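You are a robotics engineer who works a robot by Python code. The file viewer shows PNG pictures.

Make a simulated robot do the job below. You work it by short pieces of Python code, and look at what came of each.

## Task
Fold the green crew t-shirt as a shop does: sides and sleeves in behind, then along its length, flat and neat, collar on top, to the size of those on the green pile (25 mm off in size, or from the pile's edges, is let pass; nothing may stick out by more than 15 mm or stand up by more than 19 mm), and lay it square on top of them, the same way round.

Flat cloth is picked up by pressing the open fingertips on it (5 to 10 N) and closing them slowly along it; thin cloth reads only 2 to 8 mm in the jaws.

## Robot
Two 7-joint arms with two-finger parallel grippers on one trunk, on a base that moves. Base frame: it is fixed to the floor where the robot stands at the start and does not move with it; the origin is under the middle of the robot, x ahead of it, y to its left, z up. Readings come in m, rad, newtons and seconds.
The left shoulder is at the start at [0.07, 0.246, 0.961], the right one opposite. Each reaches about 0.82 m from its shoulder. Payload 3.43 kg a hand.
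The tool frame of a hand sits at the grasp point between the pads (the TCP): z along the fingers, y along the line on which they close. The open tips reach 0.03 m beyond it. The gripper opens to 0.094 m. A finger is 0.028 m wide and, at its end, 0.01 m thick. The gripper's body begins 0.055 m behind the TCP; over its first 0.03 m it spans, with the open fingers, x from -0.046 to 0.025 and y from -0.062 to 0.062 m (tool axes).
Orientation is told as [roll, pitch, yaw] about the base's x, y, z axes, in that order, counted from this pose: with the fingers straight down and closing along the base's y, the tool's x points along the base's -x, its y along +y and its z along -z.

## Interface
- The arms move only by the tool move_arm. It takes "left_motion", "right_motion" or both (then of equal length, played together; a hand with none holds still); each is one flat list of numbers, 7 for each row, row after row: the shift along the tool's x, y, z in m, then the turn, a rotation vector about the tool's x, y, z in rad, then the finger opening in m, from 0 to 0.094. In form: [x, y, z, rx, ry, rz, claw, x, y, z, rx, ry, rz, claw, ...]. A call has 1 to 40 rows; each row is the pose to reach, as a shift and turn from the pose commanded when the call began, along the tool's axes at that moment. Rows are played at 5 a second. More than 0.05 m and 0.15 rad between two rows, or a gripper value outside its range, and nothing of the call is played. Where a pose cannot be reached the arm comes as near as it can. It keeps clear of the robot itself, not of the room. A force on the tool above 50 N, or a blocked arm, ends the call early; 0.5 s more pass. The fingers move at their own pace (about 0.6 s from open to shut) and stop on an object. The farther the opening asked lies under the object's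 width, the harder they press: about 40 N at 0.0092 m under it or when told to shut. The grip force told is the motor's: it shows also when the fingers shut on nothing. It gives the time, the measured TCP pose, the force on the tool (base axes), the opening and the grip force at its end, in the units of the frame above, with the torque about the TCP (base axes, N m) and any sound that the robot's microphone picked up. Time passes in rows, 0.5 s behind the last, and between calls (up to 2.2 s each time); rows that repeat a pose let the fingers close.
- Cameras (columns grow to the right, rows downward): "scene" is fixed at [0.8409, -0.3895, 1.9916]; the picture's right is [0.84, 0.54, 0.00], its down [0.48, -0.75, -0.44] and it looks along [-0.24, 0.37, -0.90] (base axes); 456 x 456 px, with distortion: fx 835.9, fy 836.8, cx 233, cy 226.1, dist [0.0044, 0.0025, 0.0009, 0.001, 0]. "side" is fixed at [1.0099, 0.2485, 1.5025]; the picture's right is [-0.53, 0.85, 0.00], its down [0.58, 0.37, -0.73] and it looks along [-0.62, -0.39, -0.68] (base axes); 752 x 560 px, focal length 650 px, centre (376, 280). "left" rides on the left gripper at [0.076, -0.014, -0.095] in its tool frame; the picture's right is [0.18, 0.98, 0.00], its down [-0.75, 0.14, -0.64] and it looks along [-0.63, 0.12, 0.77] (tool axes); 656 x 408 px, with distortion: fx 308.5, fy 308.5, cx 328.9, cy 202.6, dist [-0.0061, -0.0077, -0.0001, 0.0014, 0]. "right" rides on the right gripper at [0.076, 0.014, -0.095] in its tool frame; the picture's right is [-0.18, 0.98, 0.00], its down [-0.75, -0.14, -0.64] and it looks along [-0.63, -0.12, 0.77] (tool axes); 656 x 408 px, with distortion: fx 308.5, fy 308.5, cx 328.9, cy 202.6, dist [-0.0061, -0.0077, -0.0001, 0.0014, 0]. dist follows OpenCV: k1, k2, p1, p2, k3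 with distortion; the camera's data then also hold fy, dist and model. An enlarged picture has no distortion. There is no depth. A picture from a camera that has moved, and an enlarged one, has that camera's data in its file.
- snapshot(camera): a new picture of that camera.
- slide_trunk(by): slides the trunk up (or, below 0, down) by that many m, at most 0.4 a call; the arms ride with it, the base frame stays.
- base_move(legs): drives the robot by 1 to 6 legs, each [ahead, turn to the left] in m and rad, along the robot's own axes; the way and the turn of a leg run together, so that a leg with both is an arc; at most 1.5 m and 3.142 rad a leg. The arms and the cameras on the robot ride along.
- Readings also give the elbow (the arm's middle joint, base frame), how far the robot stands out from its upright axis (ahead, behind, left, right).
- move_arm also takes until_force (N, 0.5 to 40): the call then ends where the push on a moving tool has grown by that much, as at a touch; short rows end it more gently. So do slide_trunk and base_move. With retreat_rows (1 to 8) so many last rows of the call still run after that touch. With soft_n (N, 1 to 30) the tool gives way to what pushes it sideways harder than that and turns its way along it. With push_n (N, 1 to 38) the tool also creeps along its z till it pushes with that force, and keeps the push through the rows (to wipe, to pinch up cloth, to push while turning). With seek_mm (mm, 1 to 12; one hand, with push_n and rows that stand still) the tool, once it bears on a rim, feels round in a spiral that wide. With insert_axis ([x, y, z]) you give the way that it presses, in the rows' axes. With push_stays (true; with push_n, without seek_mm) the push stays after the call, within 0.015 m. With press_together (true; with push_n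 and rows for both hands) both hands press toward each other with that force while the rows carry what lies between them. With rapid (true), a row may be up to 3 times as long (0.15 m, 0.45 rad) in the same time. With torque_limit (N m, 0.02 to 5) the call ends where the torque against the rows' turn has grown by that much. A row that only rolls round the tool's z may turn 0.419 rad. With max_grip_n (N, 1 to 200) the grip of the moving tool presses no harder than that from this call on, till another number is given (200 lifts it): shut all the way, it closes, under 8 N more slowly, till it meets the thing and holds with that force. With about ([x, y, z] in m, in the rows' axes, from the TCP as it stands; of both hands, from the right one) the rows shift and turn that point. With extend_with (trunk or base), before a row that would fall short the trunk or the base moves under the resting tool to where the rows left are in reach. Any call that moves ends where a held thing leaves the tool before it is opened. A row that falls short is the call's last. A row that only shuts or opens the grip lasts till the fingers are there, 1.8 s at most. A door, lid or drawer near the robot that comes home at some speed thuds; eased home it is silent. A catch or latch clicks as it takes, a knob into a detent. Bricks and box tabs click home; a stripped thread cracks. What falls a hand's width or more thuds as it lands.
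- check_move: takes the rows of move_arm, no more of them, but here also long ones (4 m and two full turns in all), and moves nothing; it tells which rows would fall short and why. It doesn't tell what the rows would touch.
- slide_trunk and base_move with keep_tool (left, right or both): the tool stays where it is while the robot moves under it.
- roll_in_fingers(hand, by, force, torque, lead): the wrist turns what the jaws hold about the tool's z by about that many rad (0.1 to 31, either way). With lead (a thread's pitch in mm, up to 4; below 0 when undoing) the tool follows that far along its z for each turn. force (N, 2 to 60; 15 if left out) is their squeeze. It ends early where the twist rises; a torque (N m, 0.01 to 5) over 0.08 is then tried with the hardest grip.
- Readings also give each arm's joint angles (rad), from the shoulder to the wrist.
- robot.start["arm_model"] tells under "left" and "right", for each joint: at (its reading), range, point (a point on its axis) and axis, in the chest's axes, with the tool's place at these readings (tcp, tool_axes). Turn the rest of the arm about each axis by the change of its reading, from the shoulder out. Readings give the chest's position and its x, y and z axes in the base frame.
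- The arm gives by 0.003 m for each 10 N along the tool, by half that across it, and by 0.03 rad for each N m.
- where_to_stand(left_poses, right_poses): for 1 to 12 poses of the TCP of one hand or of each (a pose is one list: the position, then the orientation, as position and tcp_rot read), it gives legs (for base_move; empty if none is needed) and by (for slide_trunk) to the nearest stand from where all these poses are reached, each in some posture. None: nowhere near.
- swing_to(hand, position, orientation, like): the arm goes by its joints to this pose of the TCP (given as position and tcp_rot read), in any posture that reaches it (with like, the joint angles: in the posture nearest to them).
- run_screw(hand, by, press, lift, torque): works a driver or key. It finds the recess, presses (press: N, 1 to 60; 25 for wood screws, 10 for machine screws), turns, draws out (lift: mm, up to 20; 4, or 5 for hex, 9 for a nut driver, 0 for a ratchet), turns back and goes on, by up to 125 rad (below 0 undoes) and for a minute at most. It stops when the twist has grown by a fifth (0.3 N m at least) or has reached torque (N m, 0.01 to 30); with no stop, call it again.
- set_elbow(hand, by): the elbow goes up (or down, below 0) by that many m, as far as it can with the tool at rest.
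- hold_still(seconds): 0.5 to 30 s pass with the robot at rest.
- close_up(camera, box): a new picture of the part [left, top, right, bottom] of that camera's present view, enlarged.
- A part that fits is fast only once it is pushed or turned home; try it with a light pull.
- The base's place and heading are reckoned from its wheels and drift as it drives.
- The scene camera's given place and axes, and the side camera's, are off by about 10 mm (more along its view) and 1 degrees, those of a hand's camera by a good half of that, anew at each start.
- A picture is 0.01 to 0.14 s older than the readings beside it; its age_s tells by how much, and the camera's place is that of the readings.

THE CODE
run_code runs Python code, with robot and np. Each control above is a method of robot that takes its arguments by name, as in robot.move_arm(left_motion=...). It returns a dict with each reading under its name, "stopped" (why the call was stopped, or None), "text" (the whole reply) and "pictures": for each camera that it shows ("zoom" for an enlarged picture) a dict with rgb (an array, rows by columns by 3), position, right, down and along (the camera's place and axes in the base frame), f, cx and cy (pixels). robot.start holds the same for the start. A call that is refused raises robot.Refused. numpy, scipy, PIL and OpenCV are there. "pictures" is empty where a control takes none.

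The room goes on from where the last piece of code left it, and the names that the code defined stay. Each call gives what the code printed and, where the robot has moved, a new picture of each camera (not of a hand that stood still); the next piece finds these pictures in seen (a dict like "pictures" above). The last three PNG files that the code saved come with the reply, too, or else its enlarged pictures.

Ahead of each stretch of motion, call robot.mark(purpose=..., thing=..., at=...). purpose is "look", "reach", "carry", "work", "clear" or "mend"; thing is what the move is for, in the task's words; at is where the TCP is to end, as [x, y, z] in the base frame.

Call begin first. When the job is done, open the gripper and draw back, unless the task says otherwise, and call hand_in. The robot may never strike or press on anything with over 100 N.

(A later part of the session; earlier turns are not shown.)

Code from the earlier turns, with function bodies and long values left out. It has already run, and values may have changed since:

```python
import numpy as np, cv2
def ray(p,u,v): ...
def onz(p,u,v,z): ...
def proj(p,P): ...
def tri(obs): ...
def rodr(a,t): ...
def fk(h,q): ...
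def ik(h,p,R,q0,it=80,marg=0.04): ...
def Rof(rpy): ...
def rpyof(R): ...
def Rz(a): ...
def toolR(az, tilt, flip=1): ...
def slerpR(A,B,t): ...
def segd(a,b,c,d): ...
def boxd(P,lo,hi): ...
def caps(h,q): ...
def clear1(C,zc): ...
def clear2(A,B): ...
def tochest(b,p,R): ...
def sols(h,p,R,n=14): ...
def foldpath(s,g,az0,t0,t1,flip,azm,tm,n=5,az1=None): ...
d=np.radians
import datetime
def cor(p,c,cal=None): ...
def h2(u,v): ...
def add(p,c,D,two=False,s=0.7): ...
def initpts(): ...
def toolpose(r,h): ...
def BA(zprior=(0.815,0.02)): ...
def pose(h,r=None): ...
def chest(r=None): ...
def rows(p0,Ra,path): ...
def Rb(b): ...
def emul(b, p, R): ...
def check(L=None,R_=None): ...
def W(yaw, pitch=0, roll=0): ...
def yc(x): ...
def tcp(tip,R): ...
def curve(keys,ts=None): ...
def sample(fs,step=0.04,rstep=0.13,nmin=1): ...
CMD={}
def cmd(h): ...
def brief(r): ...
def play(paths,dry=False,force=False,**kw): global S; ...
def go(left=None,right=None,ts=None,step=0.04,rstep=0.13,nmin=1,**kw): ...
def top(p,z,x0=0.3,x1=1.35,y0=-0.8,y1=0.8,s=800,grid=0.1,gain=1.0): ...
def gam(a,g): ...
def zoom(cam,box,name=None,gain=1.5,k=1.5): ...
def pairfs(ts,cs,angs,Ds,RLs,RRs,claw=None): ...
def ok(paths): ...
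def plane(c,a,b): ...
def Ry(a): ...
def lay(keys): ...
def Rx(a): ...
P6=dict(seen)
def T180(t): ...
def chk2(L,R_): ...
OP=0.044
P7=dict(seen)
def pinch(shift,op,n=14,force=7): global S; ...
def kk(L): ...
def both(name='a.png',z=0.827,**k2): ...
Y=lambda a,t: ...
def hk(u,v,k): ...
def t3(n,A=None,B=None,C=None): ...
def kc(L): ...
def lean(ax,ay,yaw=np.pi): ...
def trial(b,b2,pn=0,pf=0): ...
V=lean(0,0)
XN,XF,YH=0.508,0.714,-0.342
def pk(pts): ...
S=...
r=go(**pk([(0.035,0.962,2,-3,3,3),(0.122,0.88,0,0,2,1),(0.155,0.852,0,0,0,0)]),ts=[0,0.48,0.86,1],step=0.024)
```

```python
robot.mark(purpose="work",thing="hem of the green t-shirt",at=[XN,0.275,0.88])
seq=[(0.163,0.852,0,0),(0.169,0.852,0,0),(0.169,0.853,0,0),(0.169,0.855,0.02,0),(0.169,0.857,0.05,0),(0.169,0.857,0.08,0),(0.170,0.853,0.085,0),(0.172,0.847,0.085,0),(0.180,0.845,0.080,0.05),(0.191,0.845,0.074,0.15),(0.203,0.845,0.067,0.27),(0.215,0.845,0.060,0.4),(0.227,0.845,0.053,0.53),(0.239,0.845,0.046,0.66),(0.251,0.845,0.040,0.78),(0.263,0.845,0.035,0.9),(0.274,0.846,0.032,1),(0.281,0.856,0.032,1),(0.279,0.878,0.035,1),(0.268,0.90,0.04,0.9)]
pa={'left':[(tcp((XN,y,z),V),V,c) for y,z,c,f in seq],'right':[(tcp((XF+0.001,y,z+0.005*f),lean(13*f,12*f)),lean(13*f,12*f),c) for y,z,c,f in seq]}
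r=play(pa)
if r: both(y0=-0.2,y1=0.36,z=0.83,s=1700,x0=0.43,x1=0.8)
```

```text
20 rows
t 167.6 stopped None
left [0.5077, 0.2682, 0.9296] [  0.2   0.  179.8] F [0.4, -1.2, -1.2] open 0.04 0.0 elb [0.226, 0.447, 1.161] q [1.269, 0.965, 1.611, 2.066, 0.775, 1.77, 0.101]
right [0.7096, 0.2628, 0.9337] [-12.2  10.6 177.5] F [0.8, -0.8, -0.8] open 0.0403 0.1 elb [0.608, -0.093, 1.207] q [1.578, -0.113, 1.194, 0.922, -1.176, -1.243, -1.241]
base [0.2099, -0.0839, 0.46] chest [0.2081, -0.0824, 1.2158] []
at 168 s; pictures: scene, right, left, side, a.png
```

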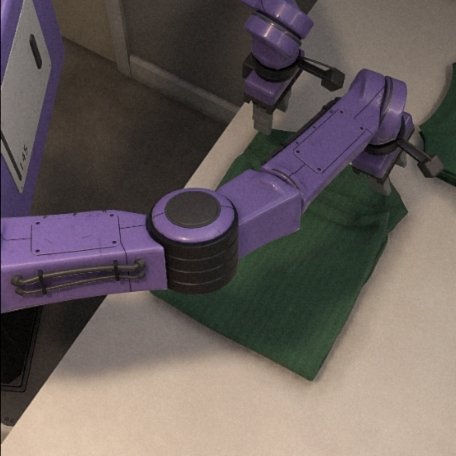

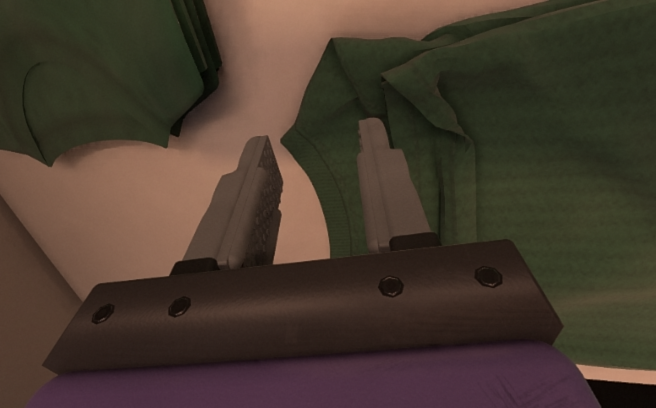

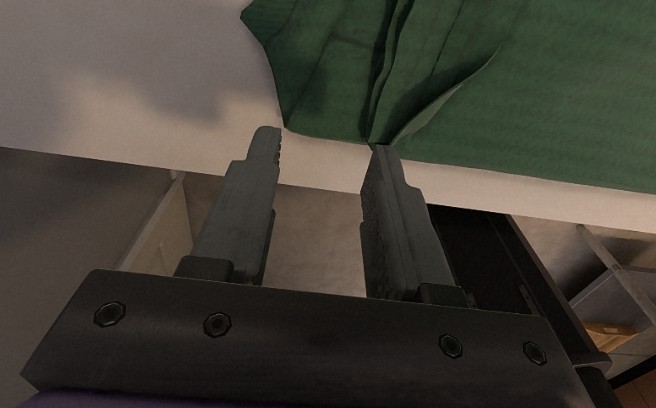

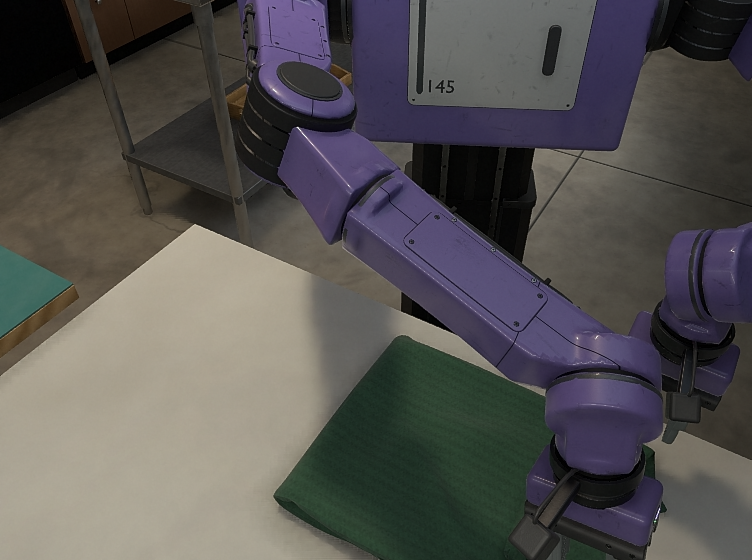

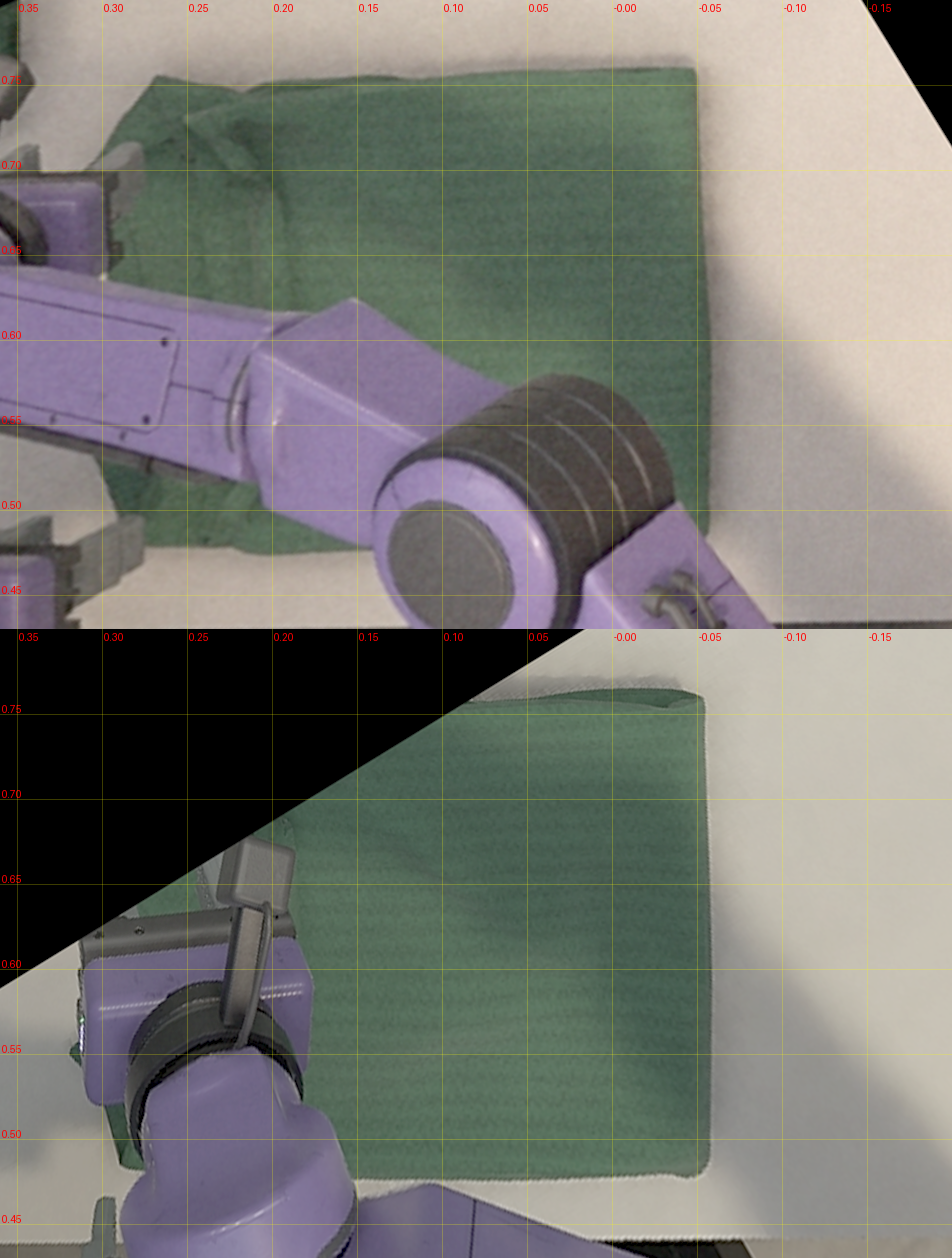

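```python
PA=dict(seen)
Za=zoom('right',[270,10,560,250],'a.png',2.0,2);Zb=zoom('left',[230,0,530,190],'b.png',2.0,1.8);Zc=zoom('side',[255,420,400,545],'c.png',2.0,1.2)
cr,cl=cor(PA['right'],'right'),cor(PA['left'],'left')
print('neck far',onz(cr,280,139,0.824),'neck near',onz(cl,240,14,0.824),onz(cor(PA['side'],'side'),667,510,0.824))
print('shoulders',onz(cr,331,38,0.828),onz(cl,285,127,0.828),onz(cor(PA['scene'],'scene'),408,213,0.828))
print('fold far corner',tri([(cor(PA['scene'],'scene'),312,380),(cor(PA['side'],'side'),274,495)]))
print('pile neck',onz(cr,168,147,0.84),onz(cr,51,166,0.84))
```

```text
neck far [0.70499543 0.32523683 0.824     ] neck near [0.55187387 0.32117323 0.824     ] [0.54624557 0.3205745  0.824     ]
shoulders [0.76685388 0.27142813 0.828     ] [0.49024344 0.29094752 0.828     ] [0.75700596 0.26724965 0.828     ]
fold far corner (array([ 0.76046833, -0.04962662,  0.83713412]), [0.0004, 0.0004])
pile neck [0.71293949 0.41765466 0.84      ] [0.70746036 0.56588072 0.84      ]
at 168 s; pictures: a.png, b.png, c.png
```

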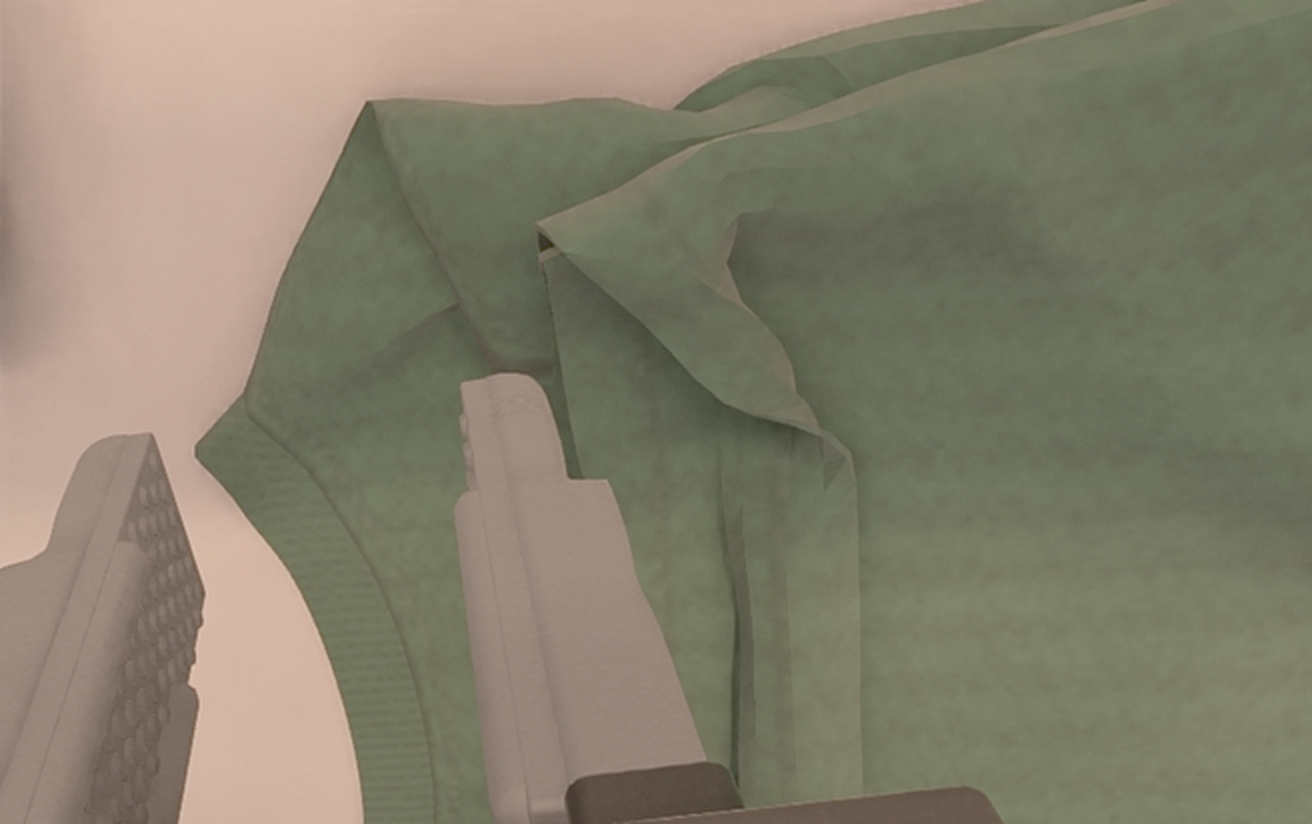

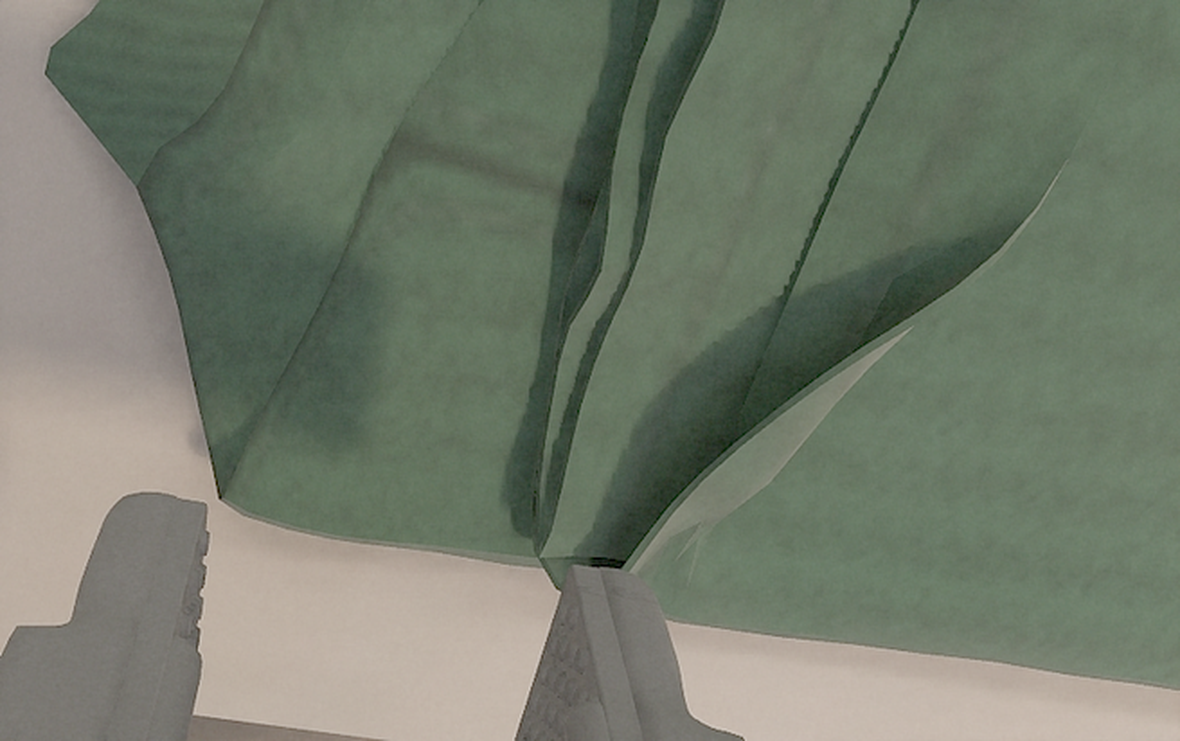

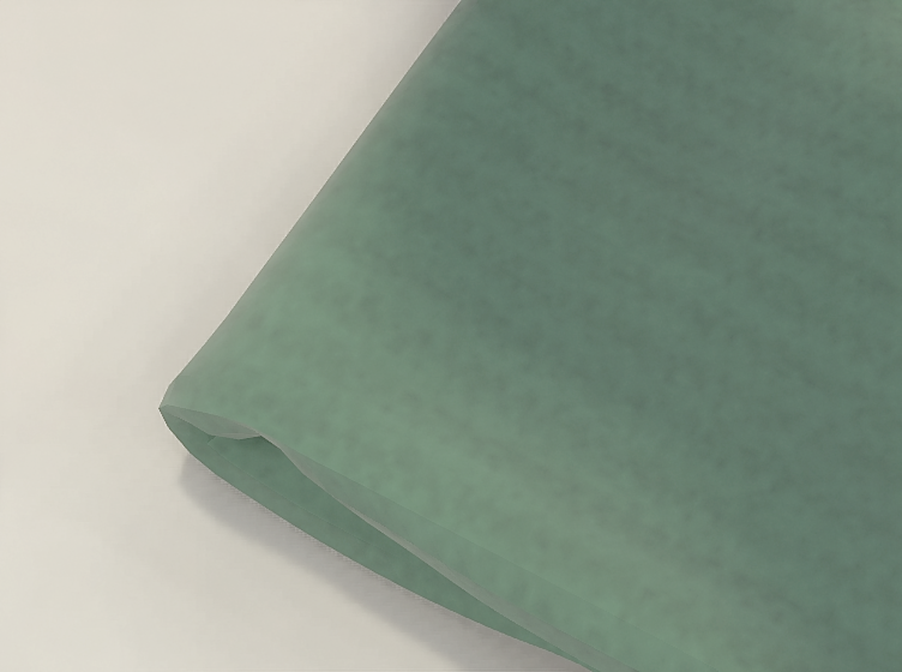

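```python
top(cor(Za,'right'),0.834,x0=0.64,x1=0.79,y0=0.14,y1=0.33,s=5000,grid=0.01,gain=2.2).save('a.png')
top(cor(Zb,'left'),0.834,x0=0.46,x1=0.58,y0=0.14,y1=0.33,s=5000,grid=0.01,gain=2.2).save('b.png')
Zs2=zoom('scene',[330,170,420,260],None)
top(cor(Zs2,'scene'),0.834,x0=0.64,x1=0.79,y0=0.14,y1=0.33,s=5000,grid=0.01,gain=2.2).save('c.png')
```

```text
at 168 s; pictures: a.png, b.png, c.png
```

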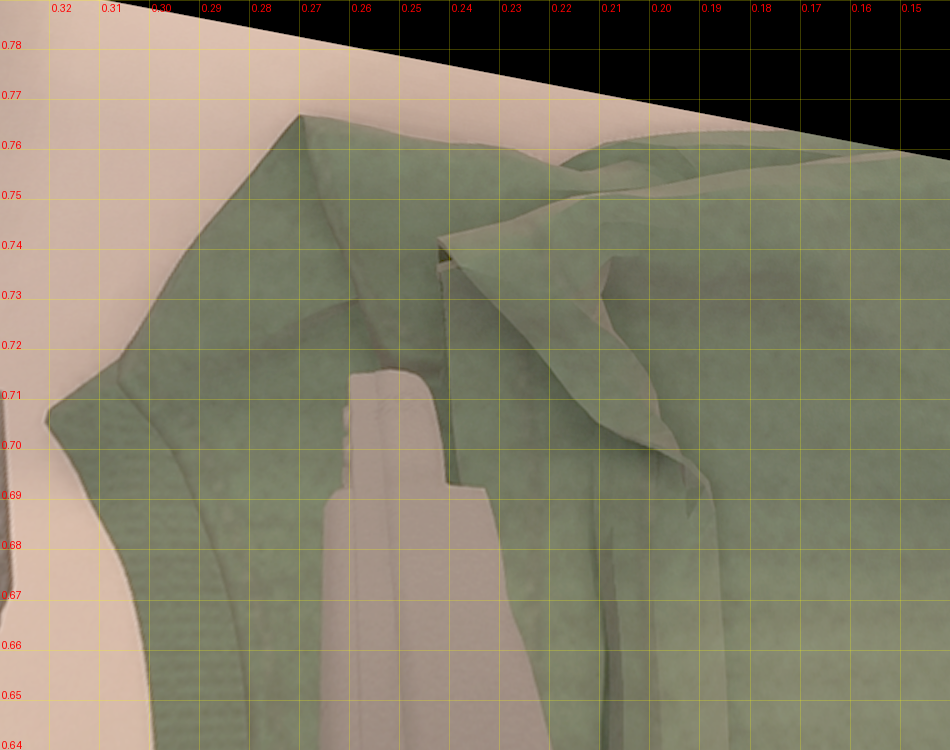

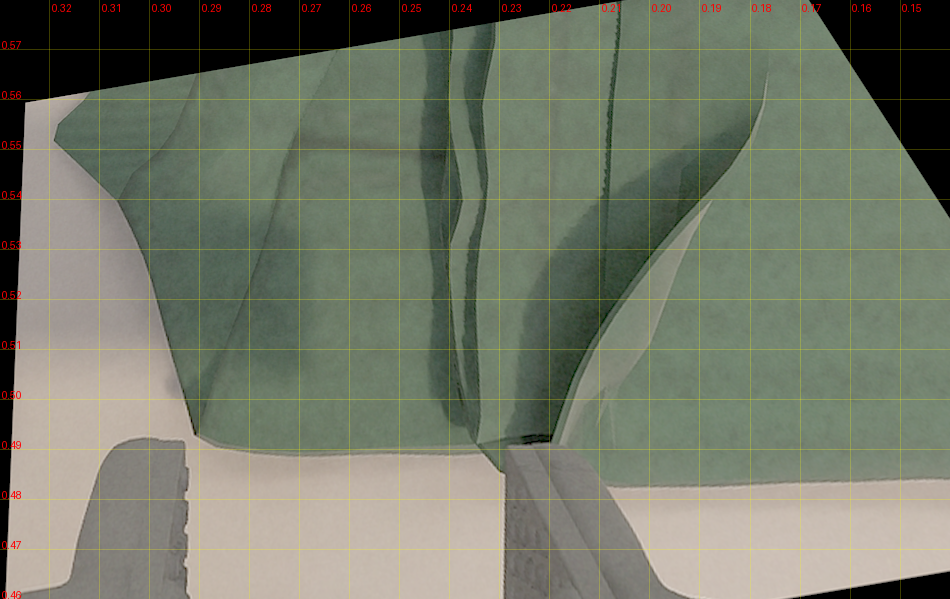

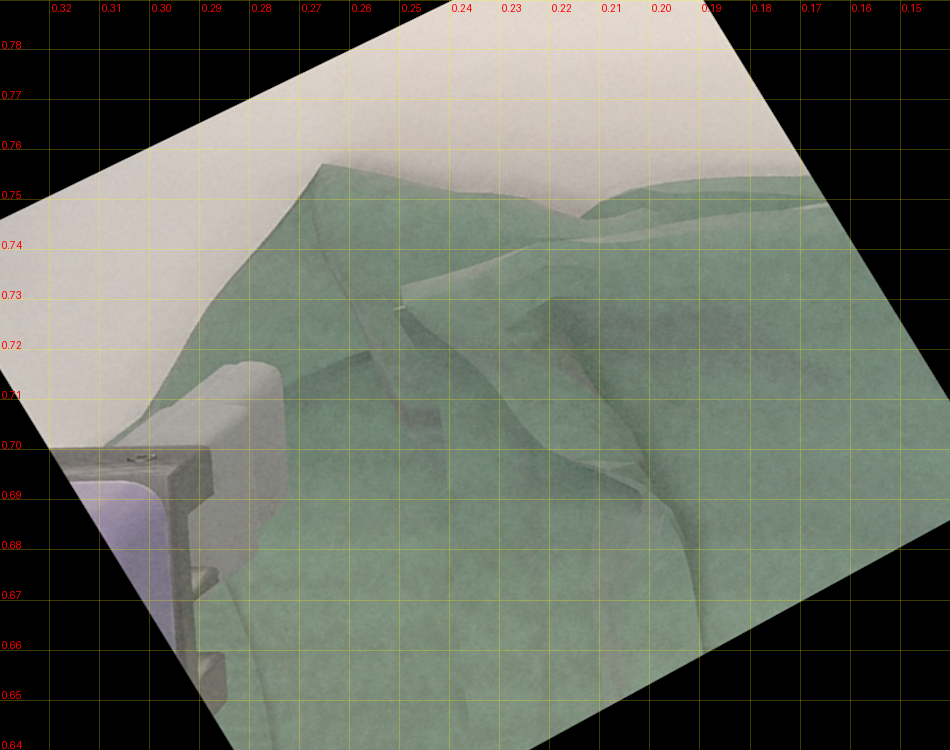

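```python
robot.mark(purpose="mend",thing="hem of the green t-shirt",at=[0.506,0.22,0.86])
RL=lean(1.5,0);RR=lean(3,6);O2=0.055
r=go(left=[(tcp((0.506,0.228,0.875),RL),RL,O2),(tcp((0.506,0.2195,0.855),RL),RL,O2),(tcp((0.506,0.2195,0.835),RL),RL,O2)],right=[(tcp((0.713,0.23,0.877),lean(6,8)),lean(6,8),O2),(tcp((0.713,0.2225,0.857),RR),RR,O2),(tcp((0.713,0.2225,0.837),RR),RR,O2)],step=0.015)
if r:
    play({h:[(*cmd(h),O2)]*5 for h in('left','right')},push_n=3.5)
    zoom('right',[200,50,440,200],'a.png',2);zoom('left',[200,70,440,220],'b.png',2)
```

```text
8 rows
t 169.7 stopped None
left [0.5061, 0.2189, 0.8647] [ -1.4  -0.3 179.9] F [-0.3, -1.2, 0.8] open 0.0551 0.1 elb [0.257, 0.428, 1.124] q [1.145, 0.813, 1.539, 2.021, 0.621, 1.703, 0.271]
right [0.7098, 0.221, 0.8667] [ -3.    5.9 179.7] F [0.6, -1.1, 0.1] open 0.0542 0.1 elb [0.603, -0.091, 1.173] q [1.464, -0.131, 1.131, 0.813, -1.077, -1.325, -1.344]
base [0.2099, -0.0838, 0.46] chest [0.2081, -0.0829, 1.2158] []
5 rows
t 171.1 stopped None
left [0.5056, 0.2189, 0.8618] [ -1.4  -0.3 179.9] F [-0.5, -0.7, 1.3] open 0.0551 0.1 elb [0.257, 0.428, 1.123] q [1.14, 0.812, 1.538, 2.016, 0.62, 1.696, 0.272]
right [0.7104, 0.2216, 0.8631] [ -2.9   6.  179.7] F [0.2, -1.6, 1.7] open 0.0545 0.3 elb [0.601, -0.089, 1.17] q [1.454, -0.141, 1.127, 0.791, -1.077, -1.321, -1.356]
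base [0.2099, -0.0839, 0.46] chest [0.2076, -0.083, 1.2158] []
at 171 s; pictures: scene, right, left, side, a.png, b.png
```

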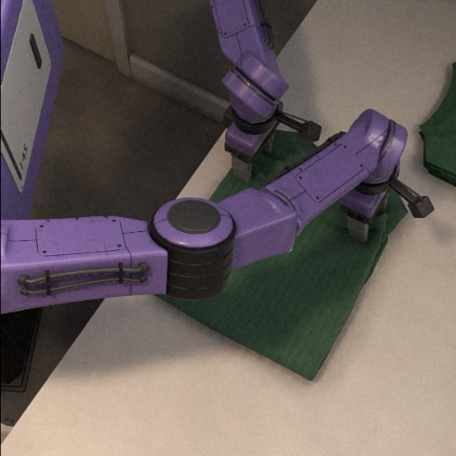

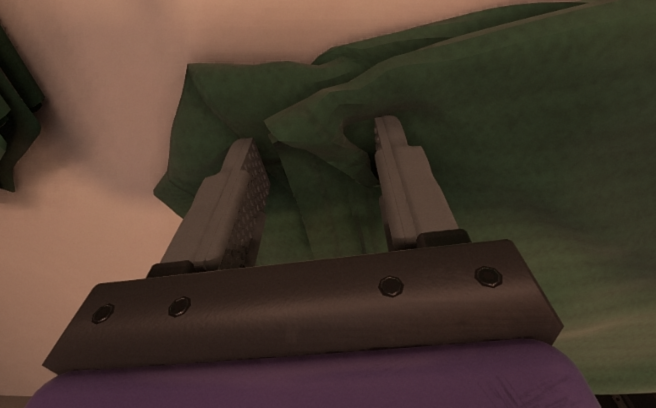

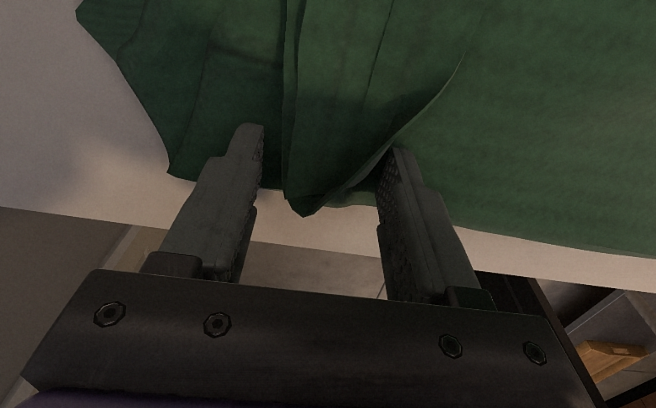

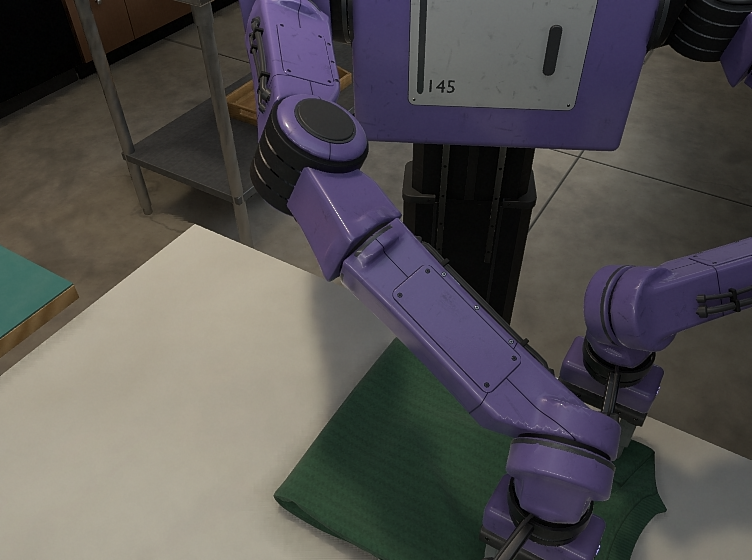

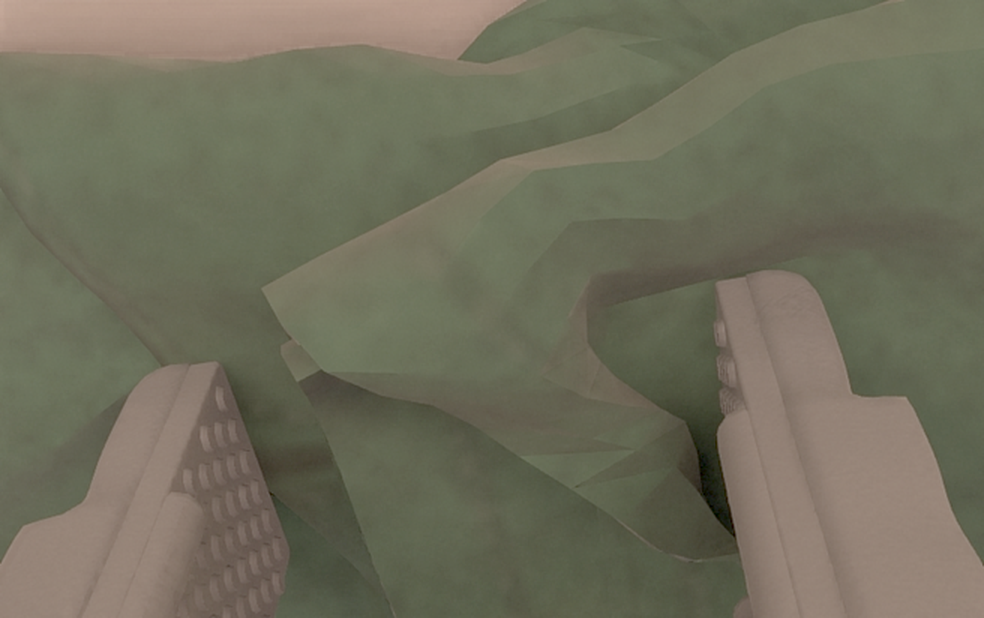

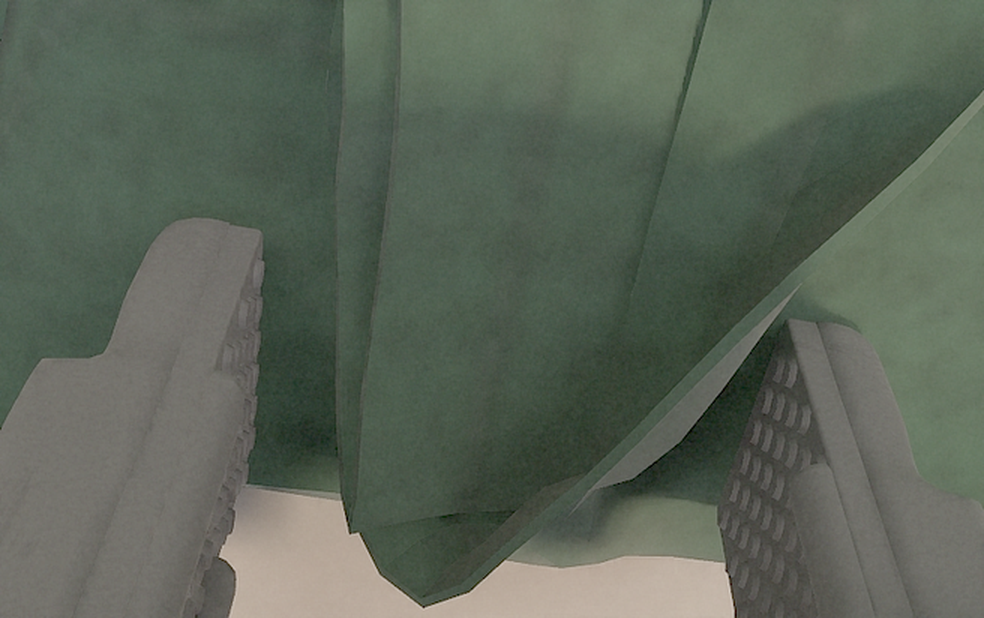

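```python
pinch({'left':(0,-0.023,0),'right':(0,-0.023,0)},O2,n=12,force=2.5)
zoom('right',[200,50,440,200],'a.png',2); zoom('left',[200,70,440,220],'b.png',2)
```

```text
t 179.2 stopped None
left [0.5052, 0.1961, 0.8595] [ -1.3   0.2 179.9] F [0.6, 0.2, 2.8] open 0.007 18.9 elb [0.269, 0.421, 1.117] q [1.133, 0.763, 1.524, 2.028, 0.59, 1.703, 0.335]
right [0.71, 0.1986, 0.8615] [ -3.1   6.1 179.7] F [0.5, 0.6, 2.5] open 0.0072 14.6 elb [0.62, -0.112, 1.183] q [1.503, -0.04, 1.093, 0.97, -1.105, -1.271, -1.3]
base [0.2099, -0.0838, 0.46] chest [0.2076, -0.0828, 1.2158] []
at 179 s; pictures: scene, right, left, side, a.png, b.png
```

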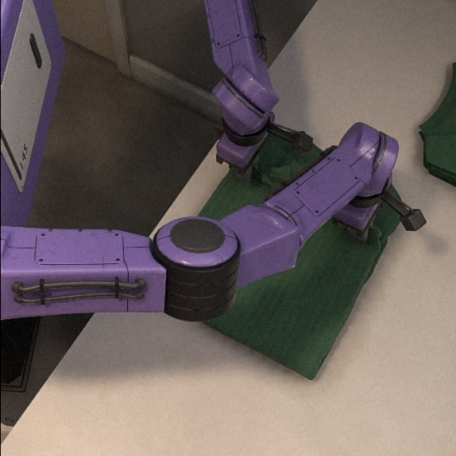

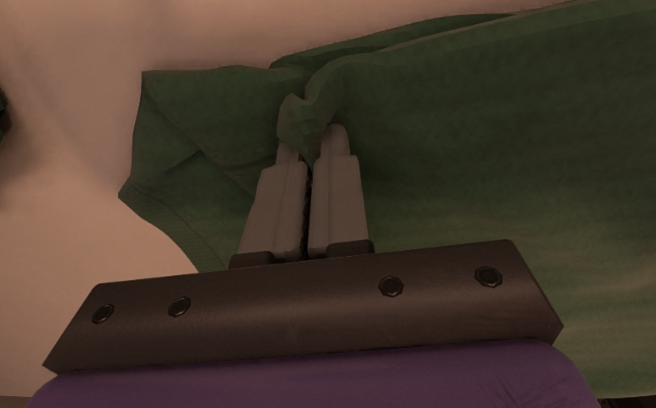

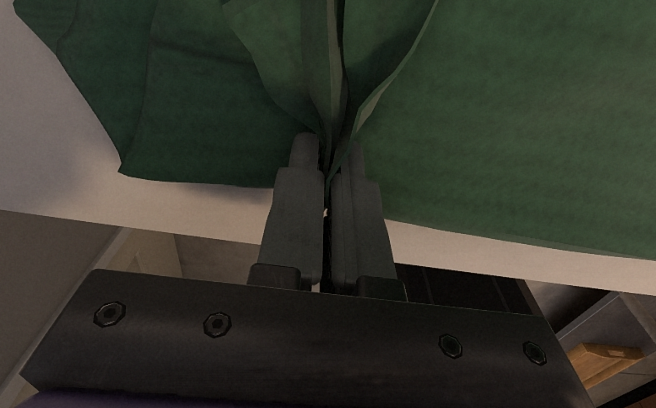

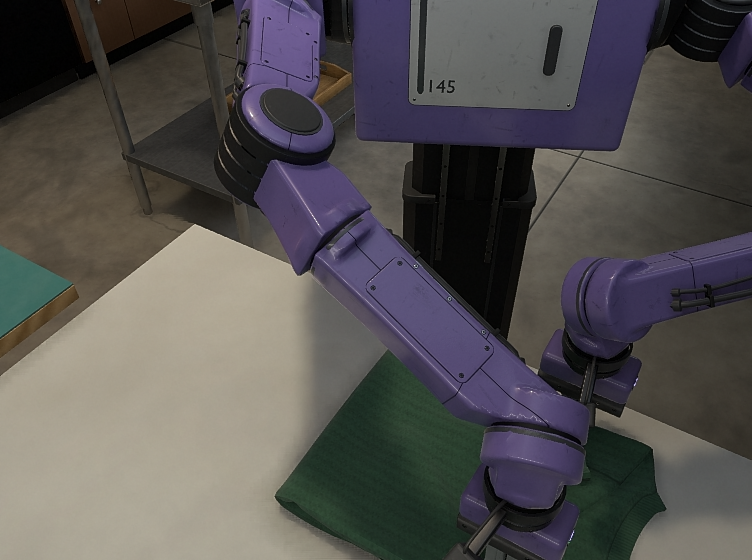

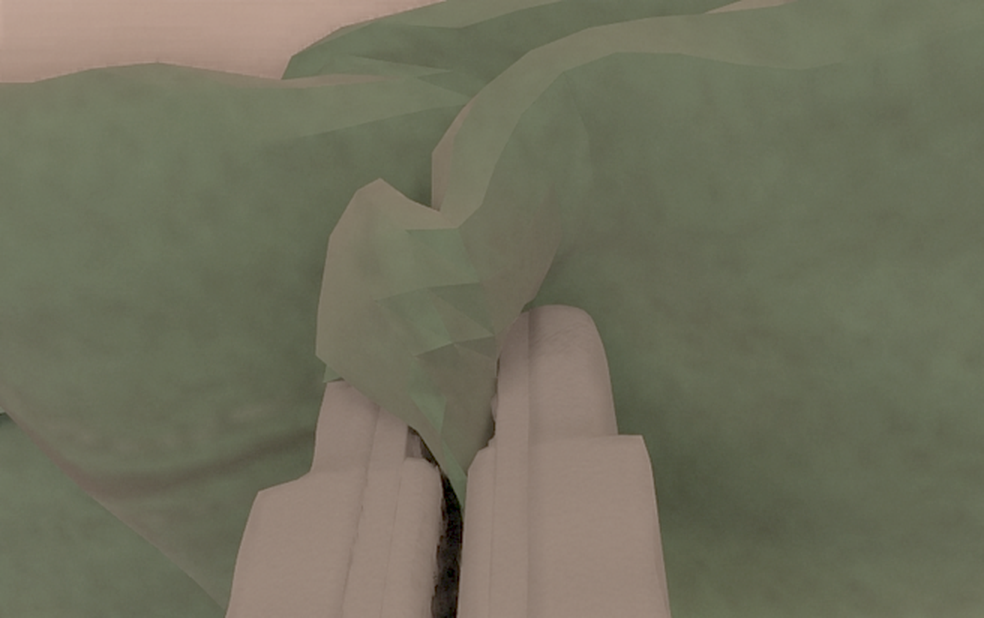

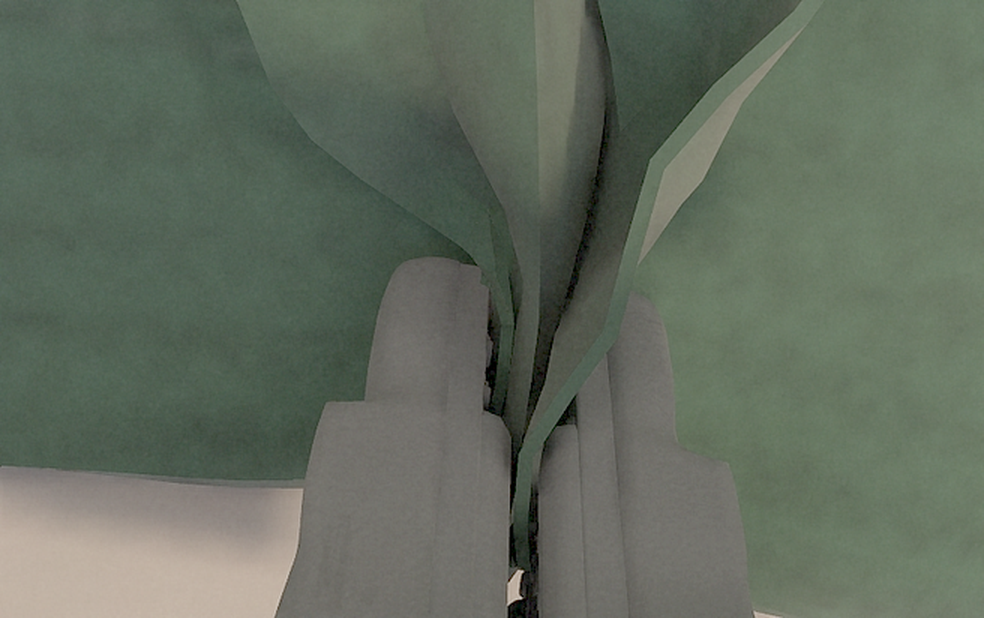

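```python
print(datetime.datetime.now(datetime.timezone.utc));brief(S)
robot.mark(purpose="mend",thing="hem of the green t-shirt",at=[0.505,0.224,0.872])
XN,XF=0.505,0.713
r=go(**pk([(0.186,0.848,1,0,3,5),(0.115,0.935,1,-2,2,4),(0.055,1.03,1,-4,2,3),(0.044,1.088,1,-4,2,3),(0.072,1.025,1,-3,2,3),(0.125,0.96,1,-1,2,4),(0.183,0.893,0,0,3,5),(0.214,0.856,0,0,3,6),(0.224,0.843,0,0,3,7)]),ts=[0,0.04,0.21,0.38,0.48,0.59,0.72,0.87,0.96,1],step=0.022)
if r: both(y0=-0.2,y1=0.36,z=0.83,s=1700,x0=0.43,x1=0.8)
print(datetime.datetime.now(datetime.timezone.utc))
```

```text
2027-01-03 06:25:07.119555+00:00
t 179.2 stopped None
left [0.5052, 0.1961, 0.8595] [ -1.3   0.2 179.9] F [0.6, 0.2, 2.8] open 0.007 18.9 elb [0.269, 0.421, 1.117] q [1.133, 0.763, 1.524, 2.028, 0.59, 1.703, 0.335]
right [0.71, 0.1986, 0.8615] [ -3.1   6.1 179.7] F [0.5, 0.6, 2.5] open 0.0072 14.6 elb [0.62, -0.112, 1.183] q [1.503, -0.04, 1.093, 0.97, -1.105, -1.271, -1.3]
base [0.2099, -0.0838, 0.46] chest [0.2076, -0.0828, 1.2158] []
29 rows
t 185.7 stopped None
left [0.5054, 0.2235, 0.8724] [-1.0e-01 -2.0e-01 -1.8e+02] F [-0.1, -0.9, 0.5] open 0.007 18.3 elb [0.251, 0.432, 1.129] q [1.157, 0.841, 1.552, 2.033, 0.661, 1.689, 0.257]
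right [0.7108, 0.222, 0.8711] [ -3.1   6.6 179.7] F [0.4, -1.1, -0.1] open 0.0072 14.3 elb [0.603, -0.09, 1.179] q [1.489, -0.136, 1.103, 0.824, -1.059, -1.311, -1.339]
base [0.2099, -0.0839, 0.46] chest [0.2082, -0.0831, 1.2158] []
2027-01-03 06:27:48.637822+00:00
at 186 s; pictures: scene, right, left, side, a.png
```

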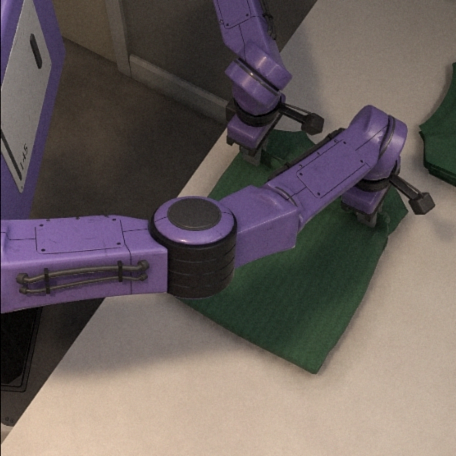

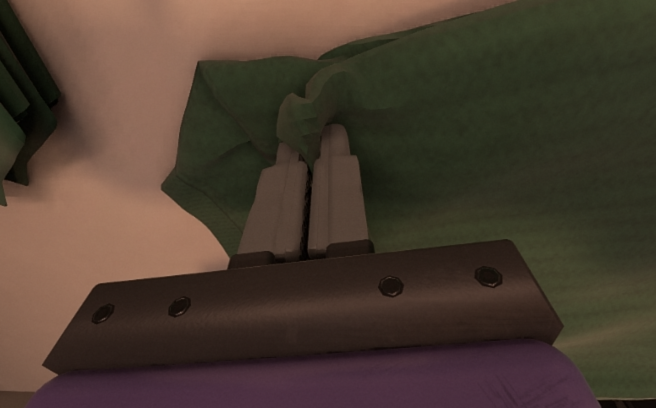

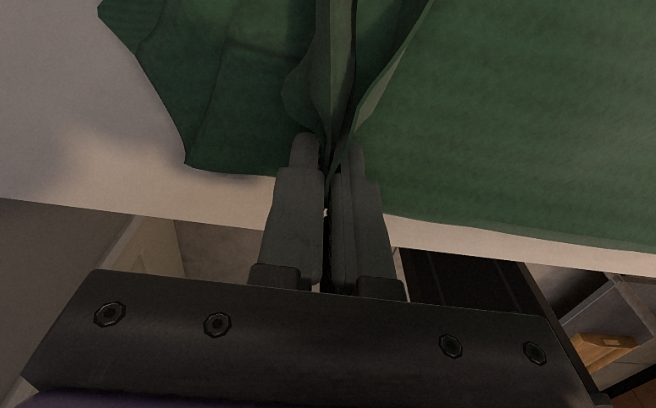

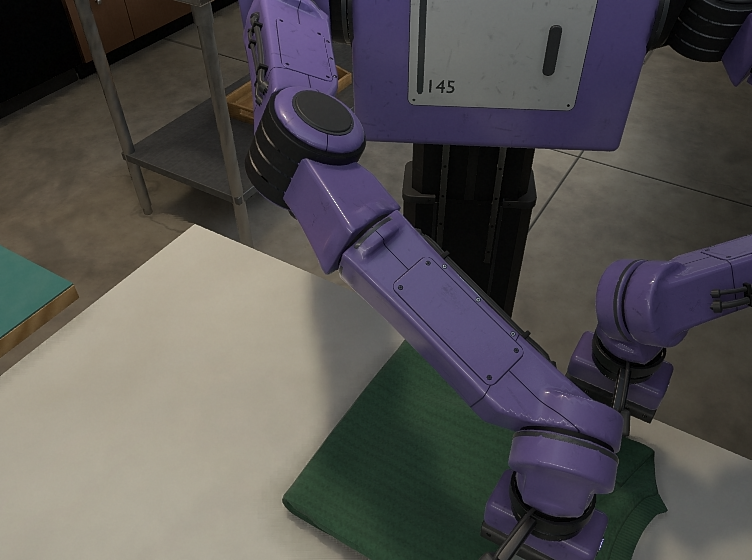

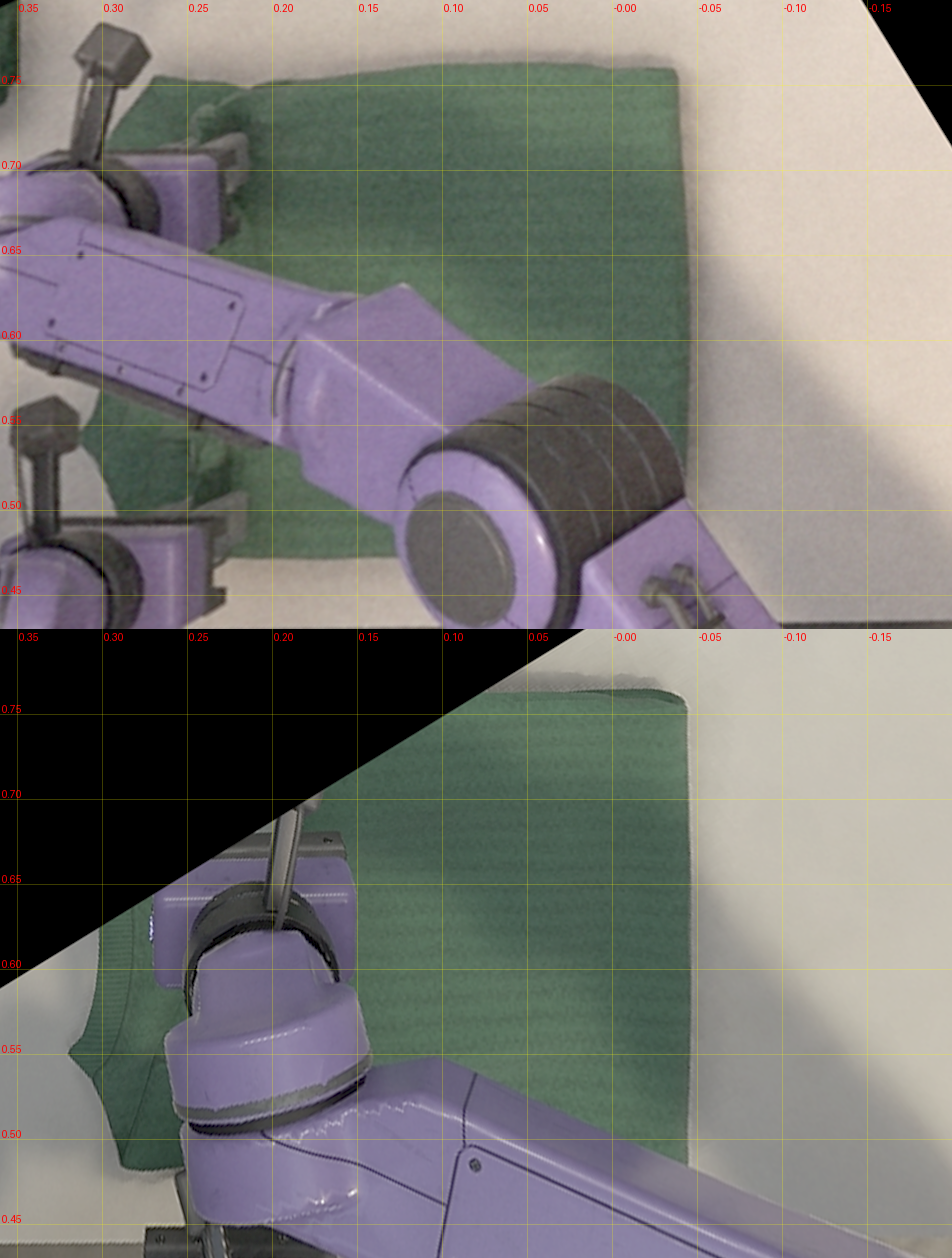

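```python
robot.mark(purpose="clear",thing="hem of the green t-shirt",at=[0.506,0.29,0.875])
# y and z of the trailing finger's tip, opening, share of the far hand's lean
seq=[(0.2205,0.843,0.014,0),(0.221,0.843,0.026,0.12),(0.225,0.8425,0.038,0.27),(0.233,0.842,0.044,0.42),(0.243,0.8415,0.044,0.57),(0.254,0.841,0.042,0.72),(0.265,0.841,0.038,0.85),(0.276,0.841,0.034,0.95),(0.285,0.843,0.032,1),(0.289,0.856,0.032,1),(0.284,0.877,0.034,1),(0.265,0.895,0.037,0.85)]
pa={'left':[],'right':[]}
for y,z,c,f in seq:
    pa['left'].append((tcp((XN,y+c/2,z),V),V,c))
    R=lean(3+13*f,7+8*f);pa['right'].append((tcp(np.array([XF,y,z+0.001+0.004*f])+c/2*(-R[:,1]),R),R,c))
RG=lean(6,0);GN,GF,YG=0.512,0.726,-0.030
tail=sample({'left':curve([pa['left'][-1],(tcp((0.51,0.12,0.905),lean(3,0)),lean(3,0),0.042),(tcp((GN,YG,0.89),RG),RG,0.046)]),'right':curve([pa['right'][-1],(tcp((0.72,0.12,0.905),lean(7,4)),lean(7,4),0.042),(tcp((GF,YG,0.89),RG),RG,0.046)])},0.036)
r=play({h:pa[h]+tail[h] for h in pa})
if r: both(y0=-0.2,y1=0.36,z=0.83,s=1700,x0=0.43,x1=0.8)
def shifted(p,b):
    q=dict(p);M=Rz(-b[2]);q['position']=M@(np.array(p['position'])-np.array([b[0],b[1],0]))
    for k in('right','down','along'):q[k]=M@np.array(p[k])
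    return q
s6=shifted(cor(P6['side'],'side'),(0.1507,-0.0718,-0.017));s7=shifted(cor(P7['side'],'side'),(0.3382,-0.0742,-0.014))
print('rails',tri([(s6,475,241),(s7,427,301)]),tri([(s6,517,257),(s7,471,321)]))
print('collar',tri([(s6,588,176),(s7,547,235)]),tri([(s6,451,166),(s7,397,222)]),tri([(s6,558,209),(s7,513,272)]))
```

```text
22 rows
t 190.9 stopped None
left [0.5131, -0.0333, 0.919] [  -6.2   -0.2 -179.7] F [0.2, -0.4, 0.3] open 0.0464 0.2 elb [0.418, 0.268, 1.118] q [1.236, 0.016, 1.487, 1.824, 0.508, 2.066, 0.668]
right [0.7263, -0.0331, 0.9181] [  -6.    -0.3 -179.9] F [-0.6, -0.3, 0.2] open 0.0458 0.0 elb [0.658, -0.348, 1.252] q [1.812, 0.803, 0.97, 1.848, -1.168, -1.194, -1.384]
base [0.2099, -0.0839, 0.46] chest [0.2081, -0.0825, 1.2155] []
rails (array([-0.04793109, -0.03723221,  0.70308245]), [0.0008, 0.0008]) (array([-0.03725927,  0.05152713,  0.71230357]), [0.0004, 0.0004])
collar (array([-0.1330854 ,  0.11921462,  0.85699061]), [0.0005, 0.0005]) (array([-0.05085025, -0.10097104,  0.84657652]), [0.0008, 0.0008]) (array([-0.06715272,  0.09755841,  0.8202819 ]), [0.0001, 0.0001])
at 191 s; pictures: scene, right, left, side, a.png
```

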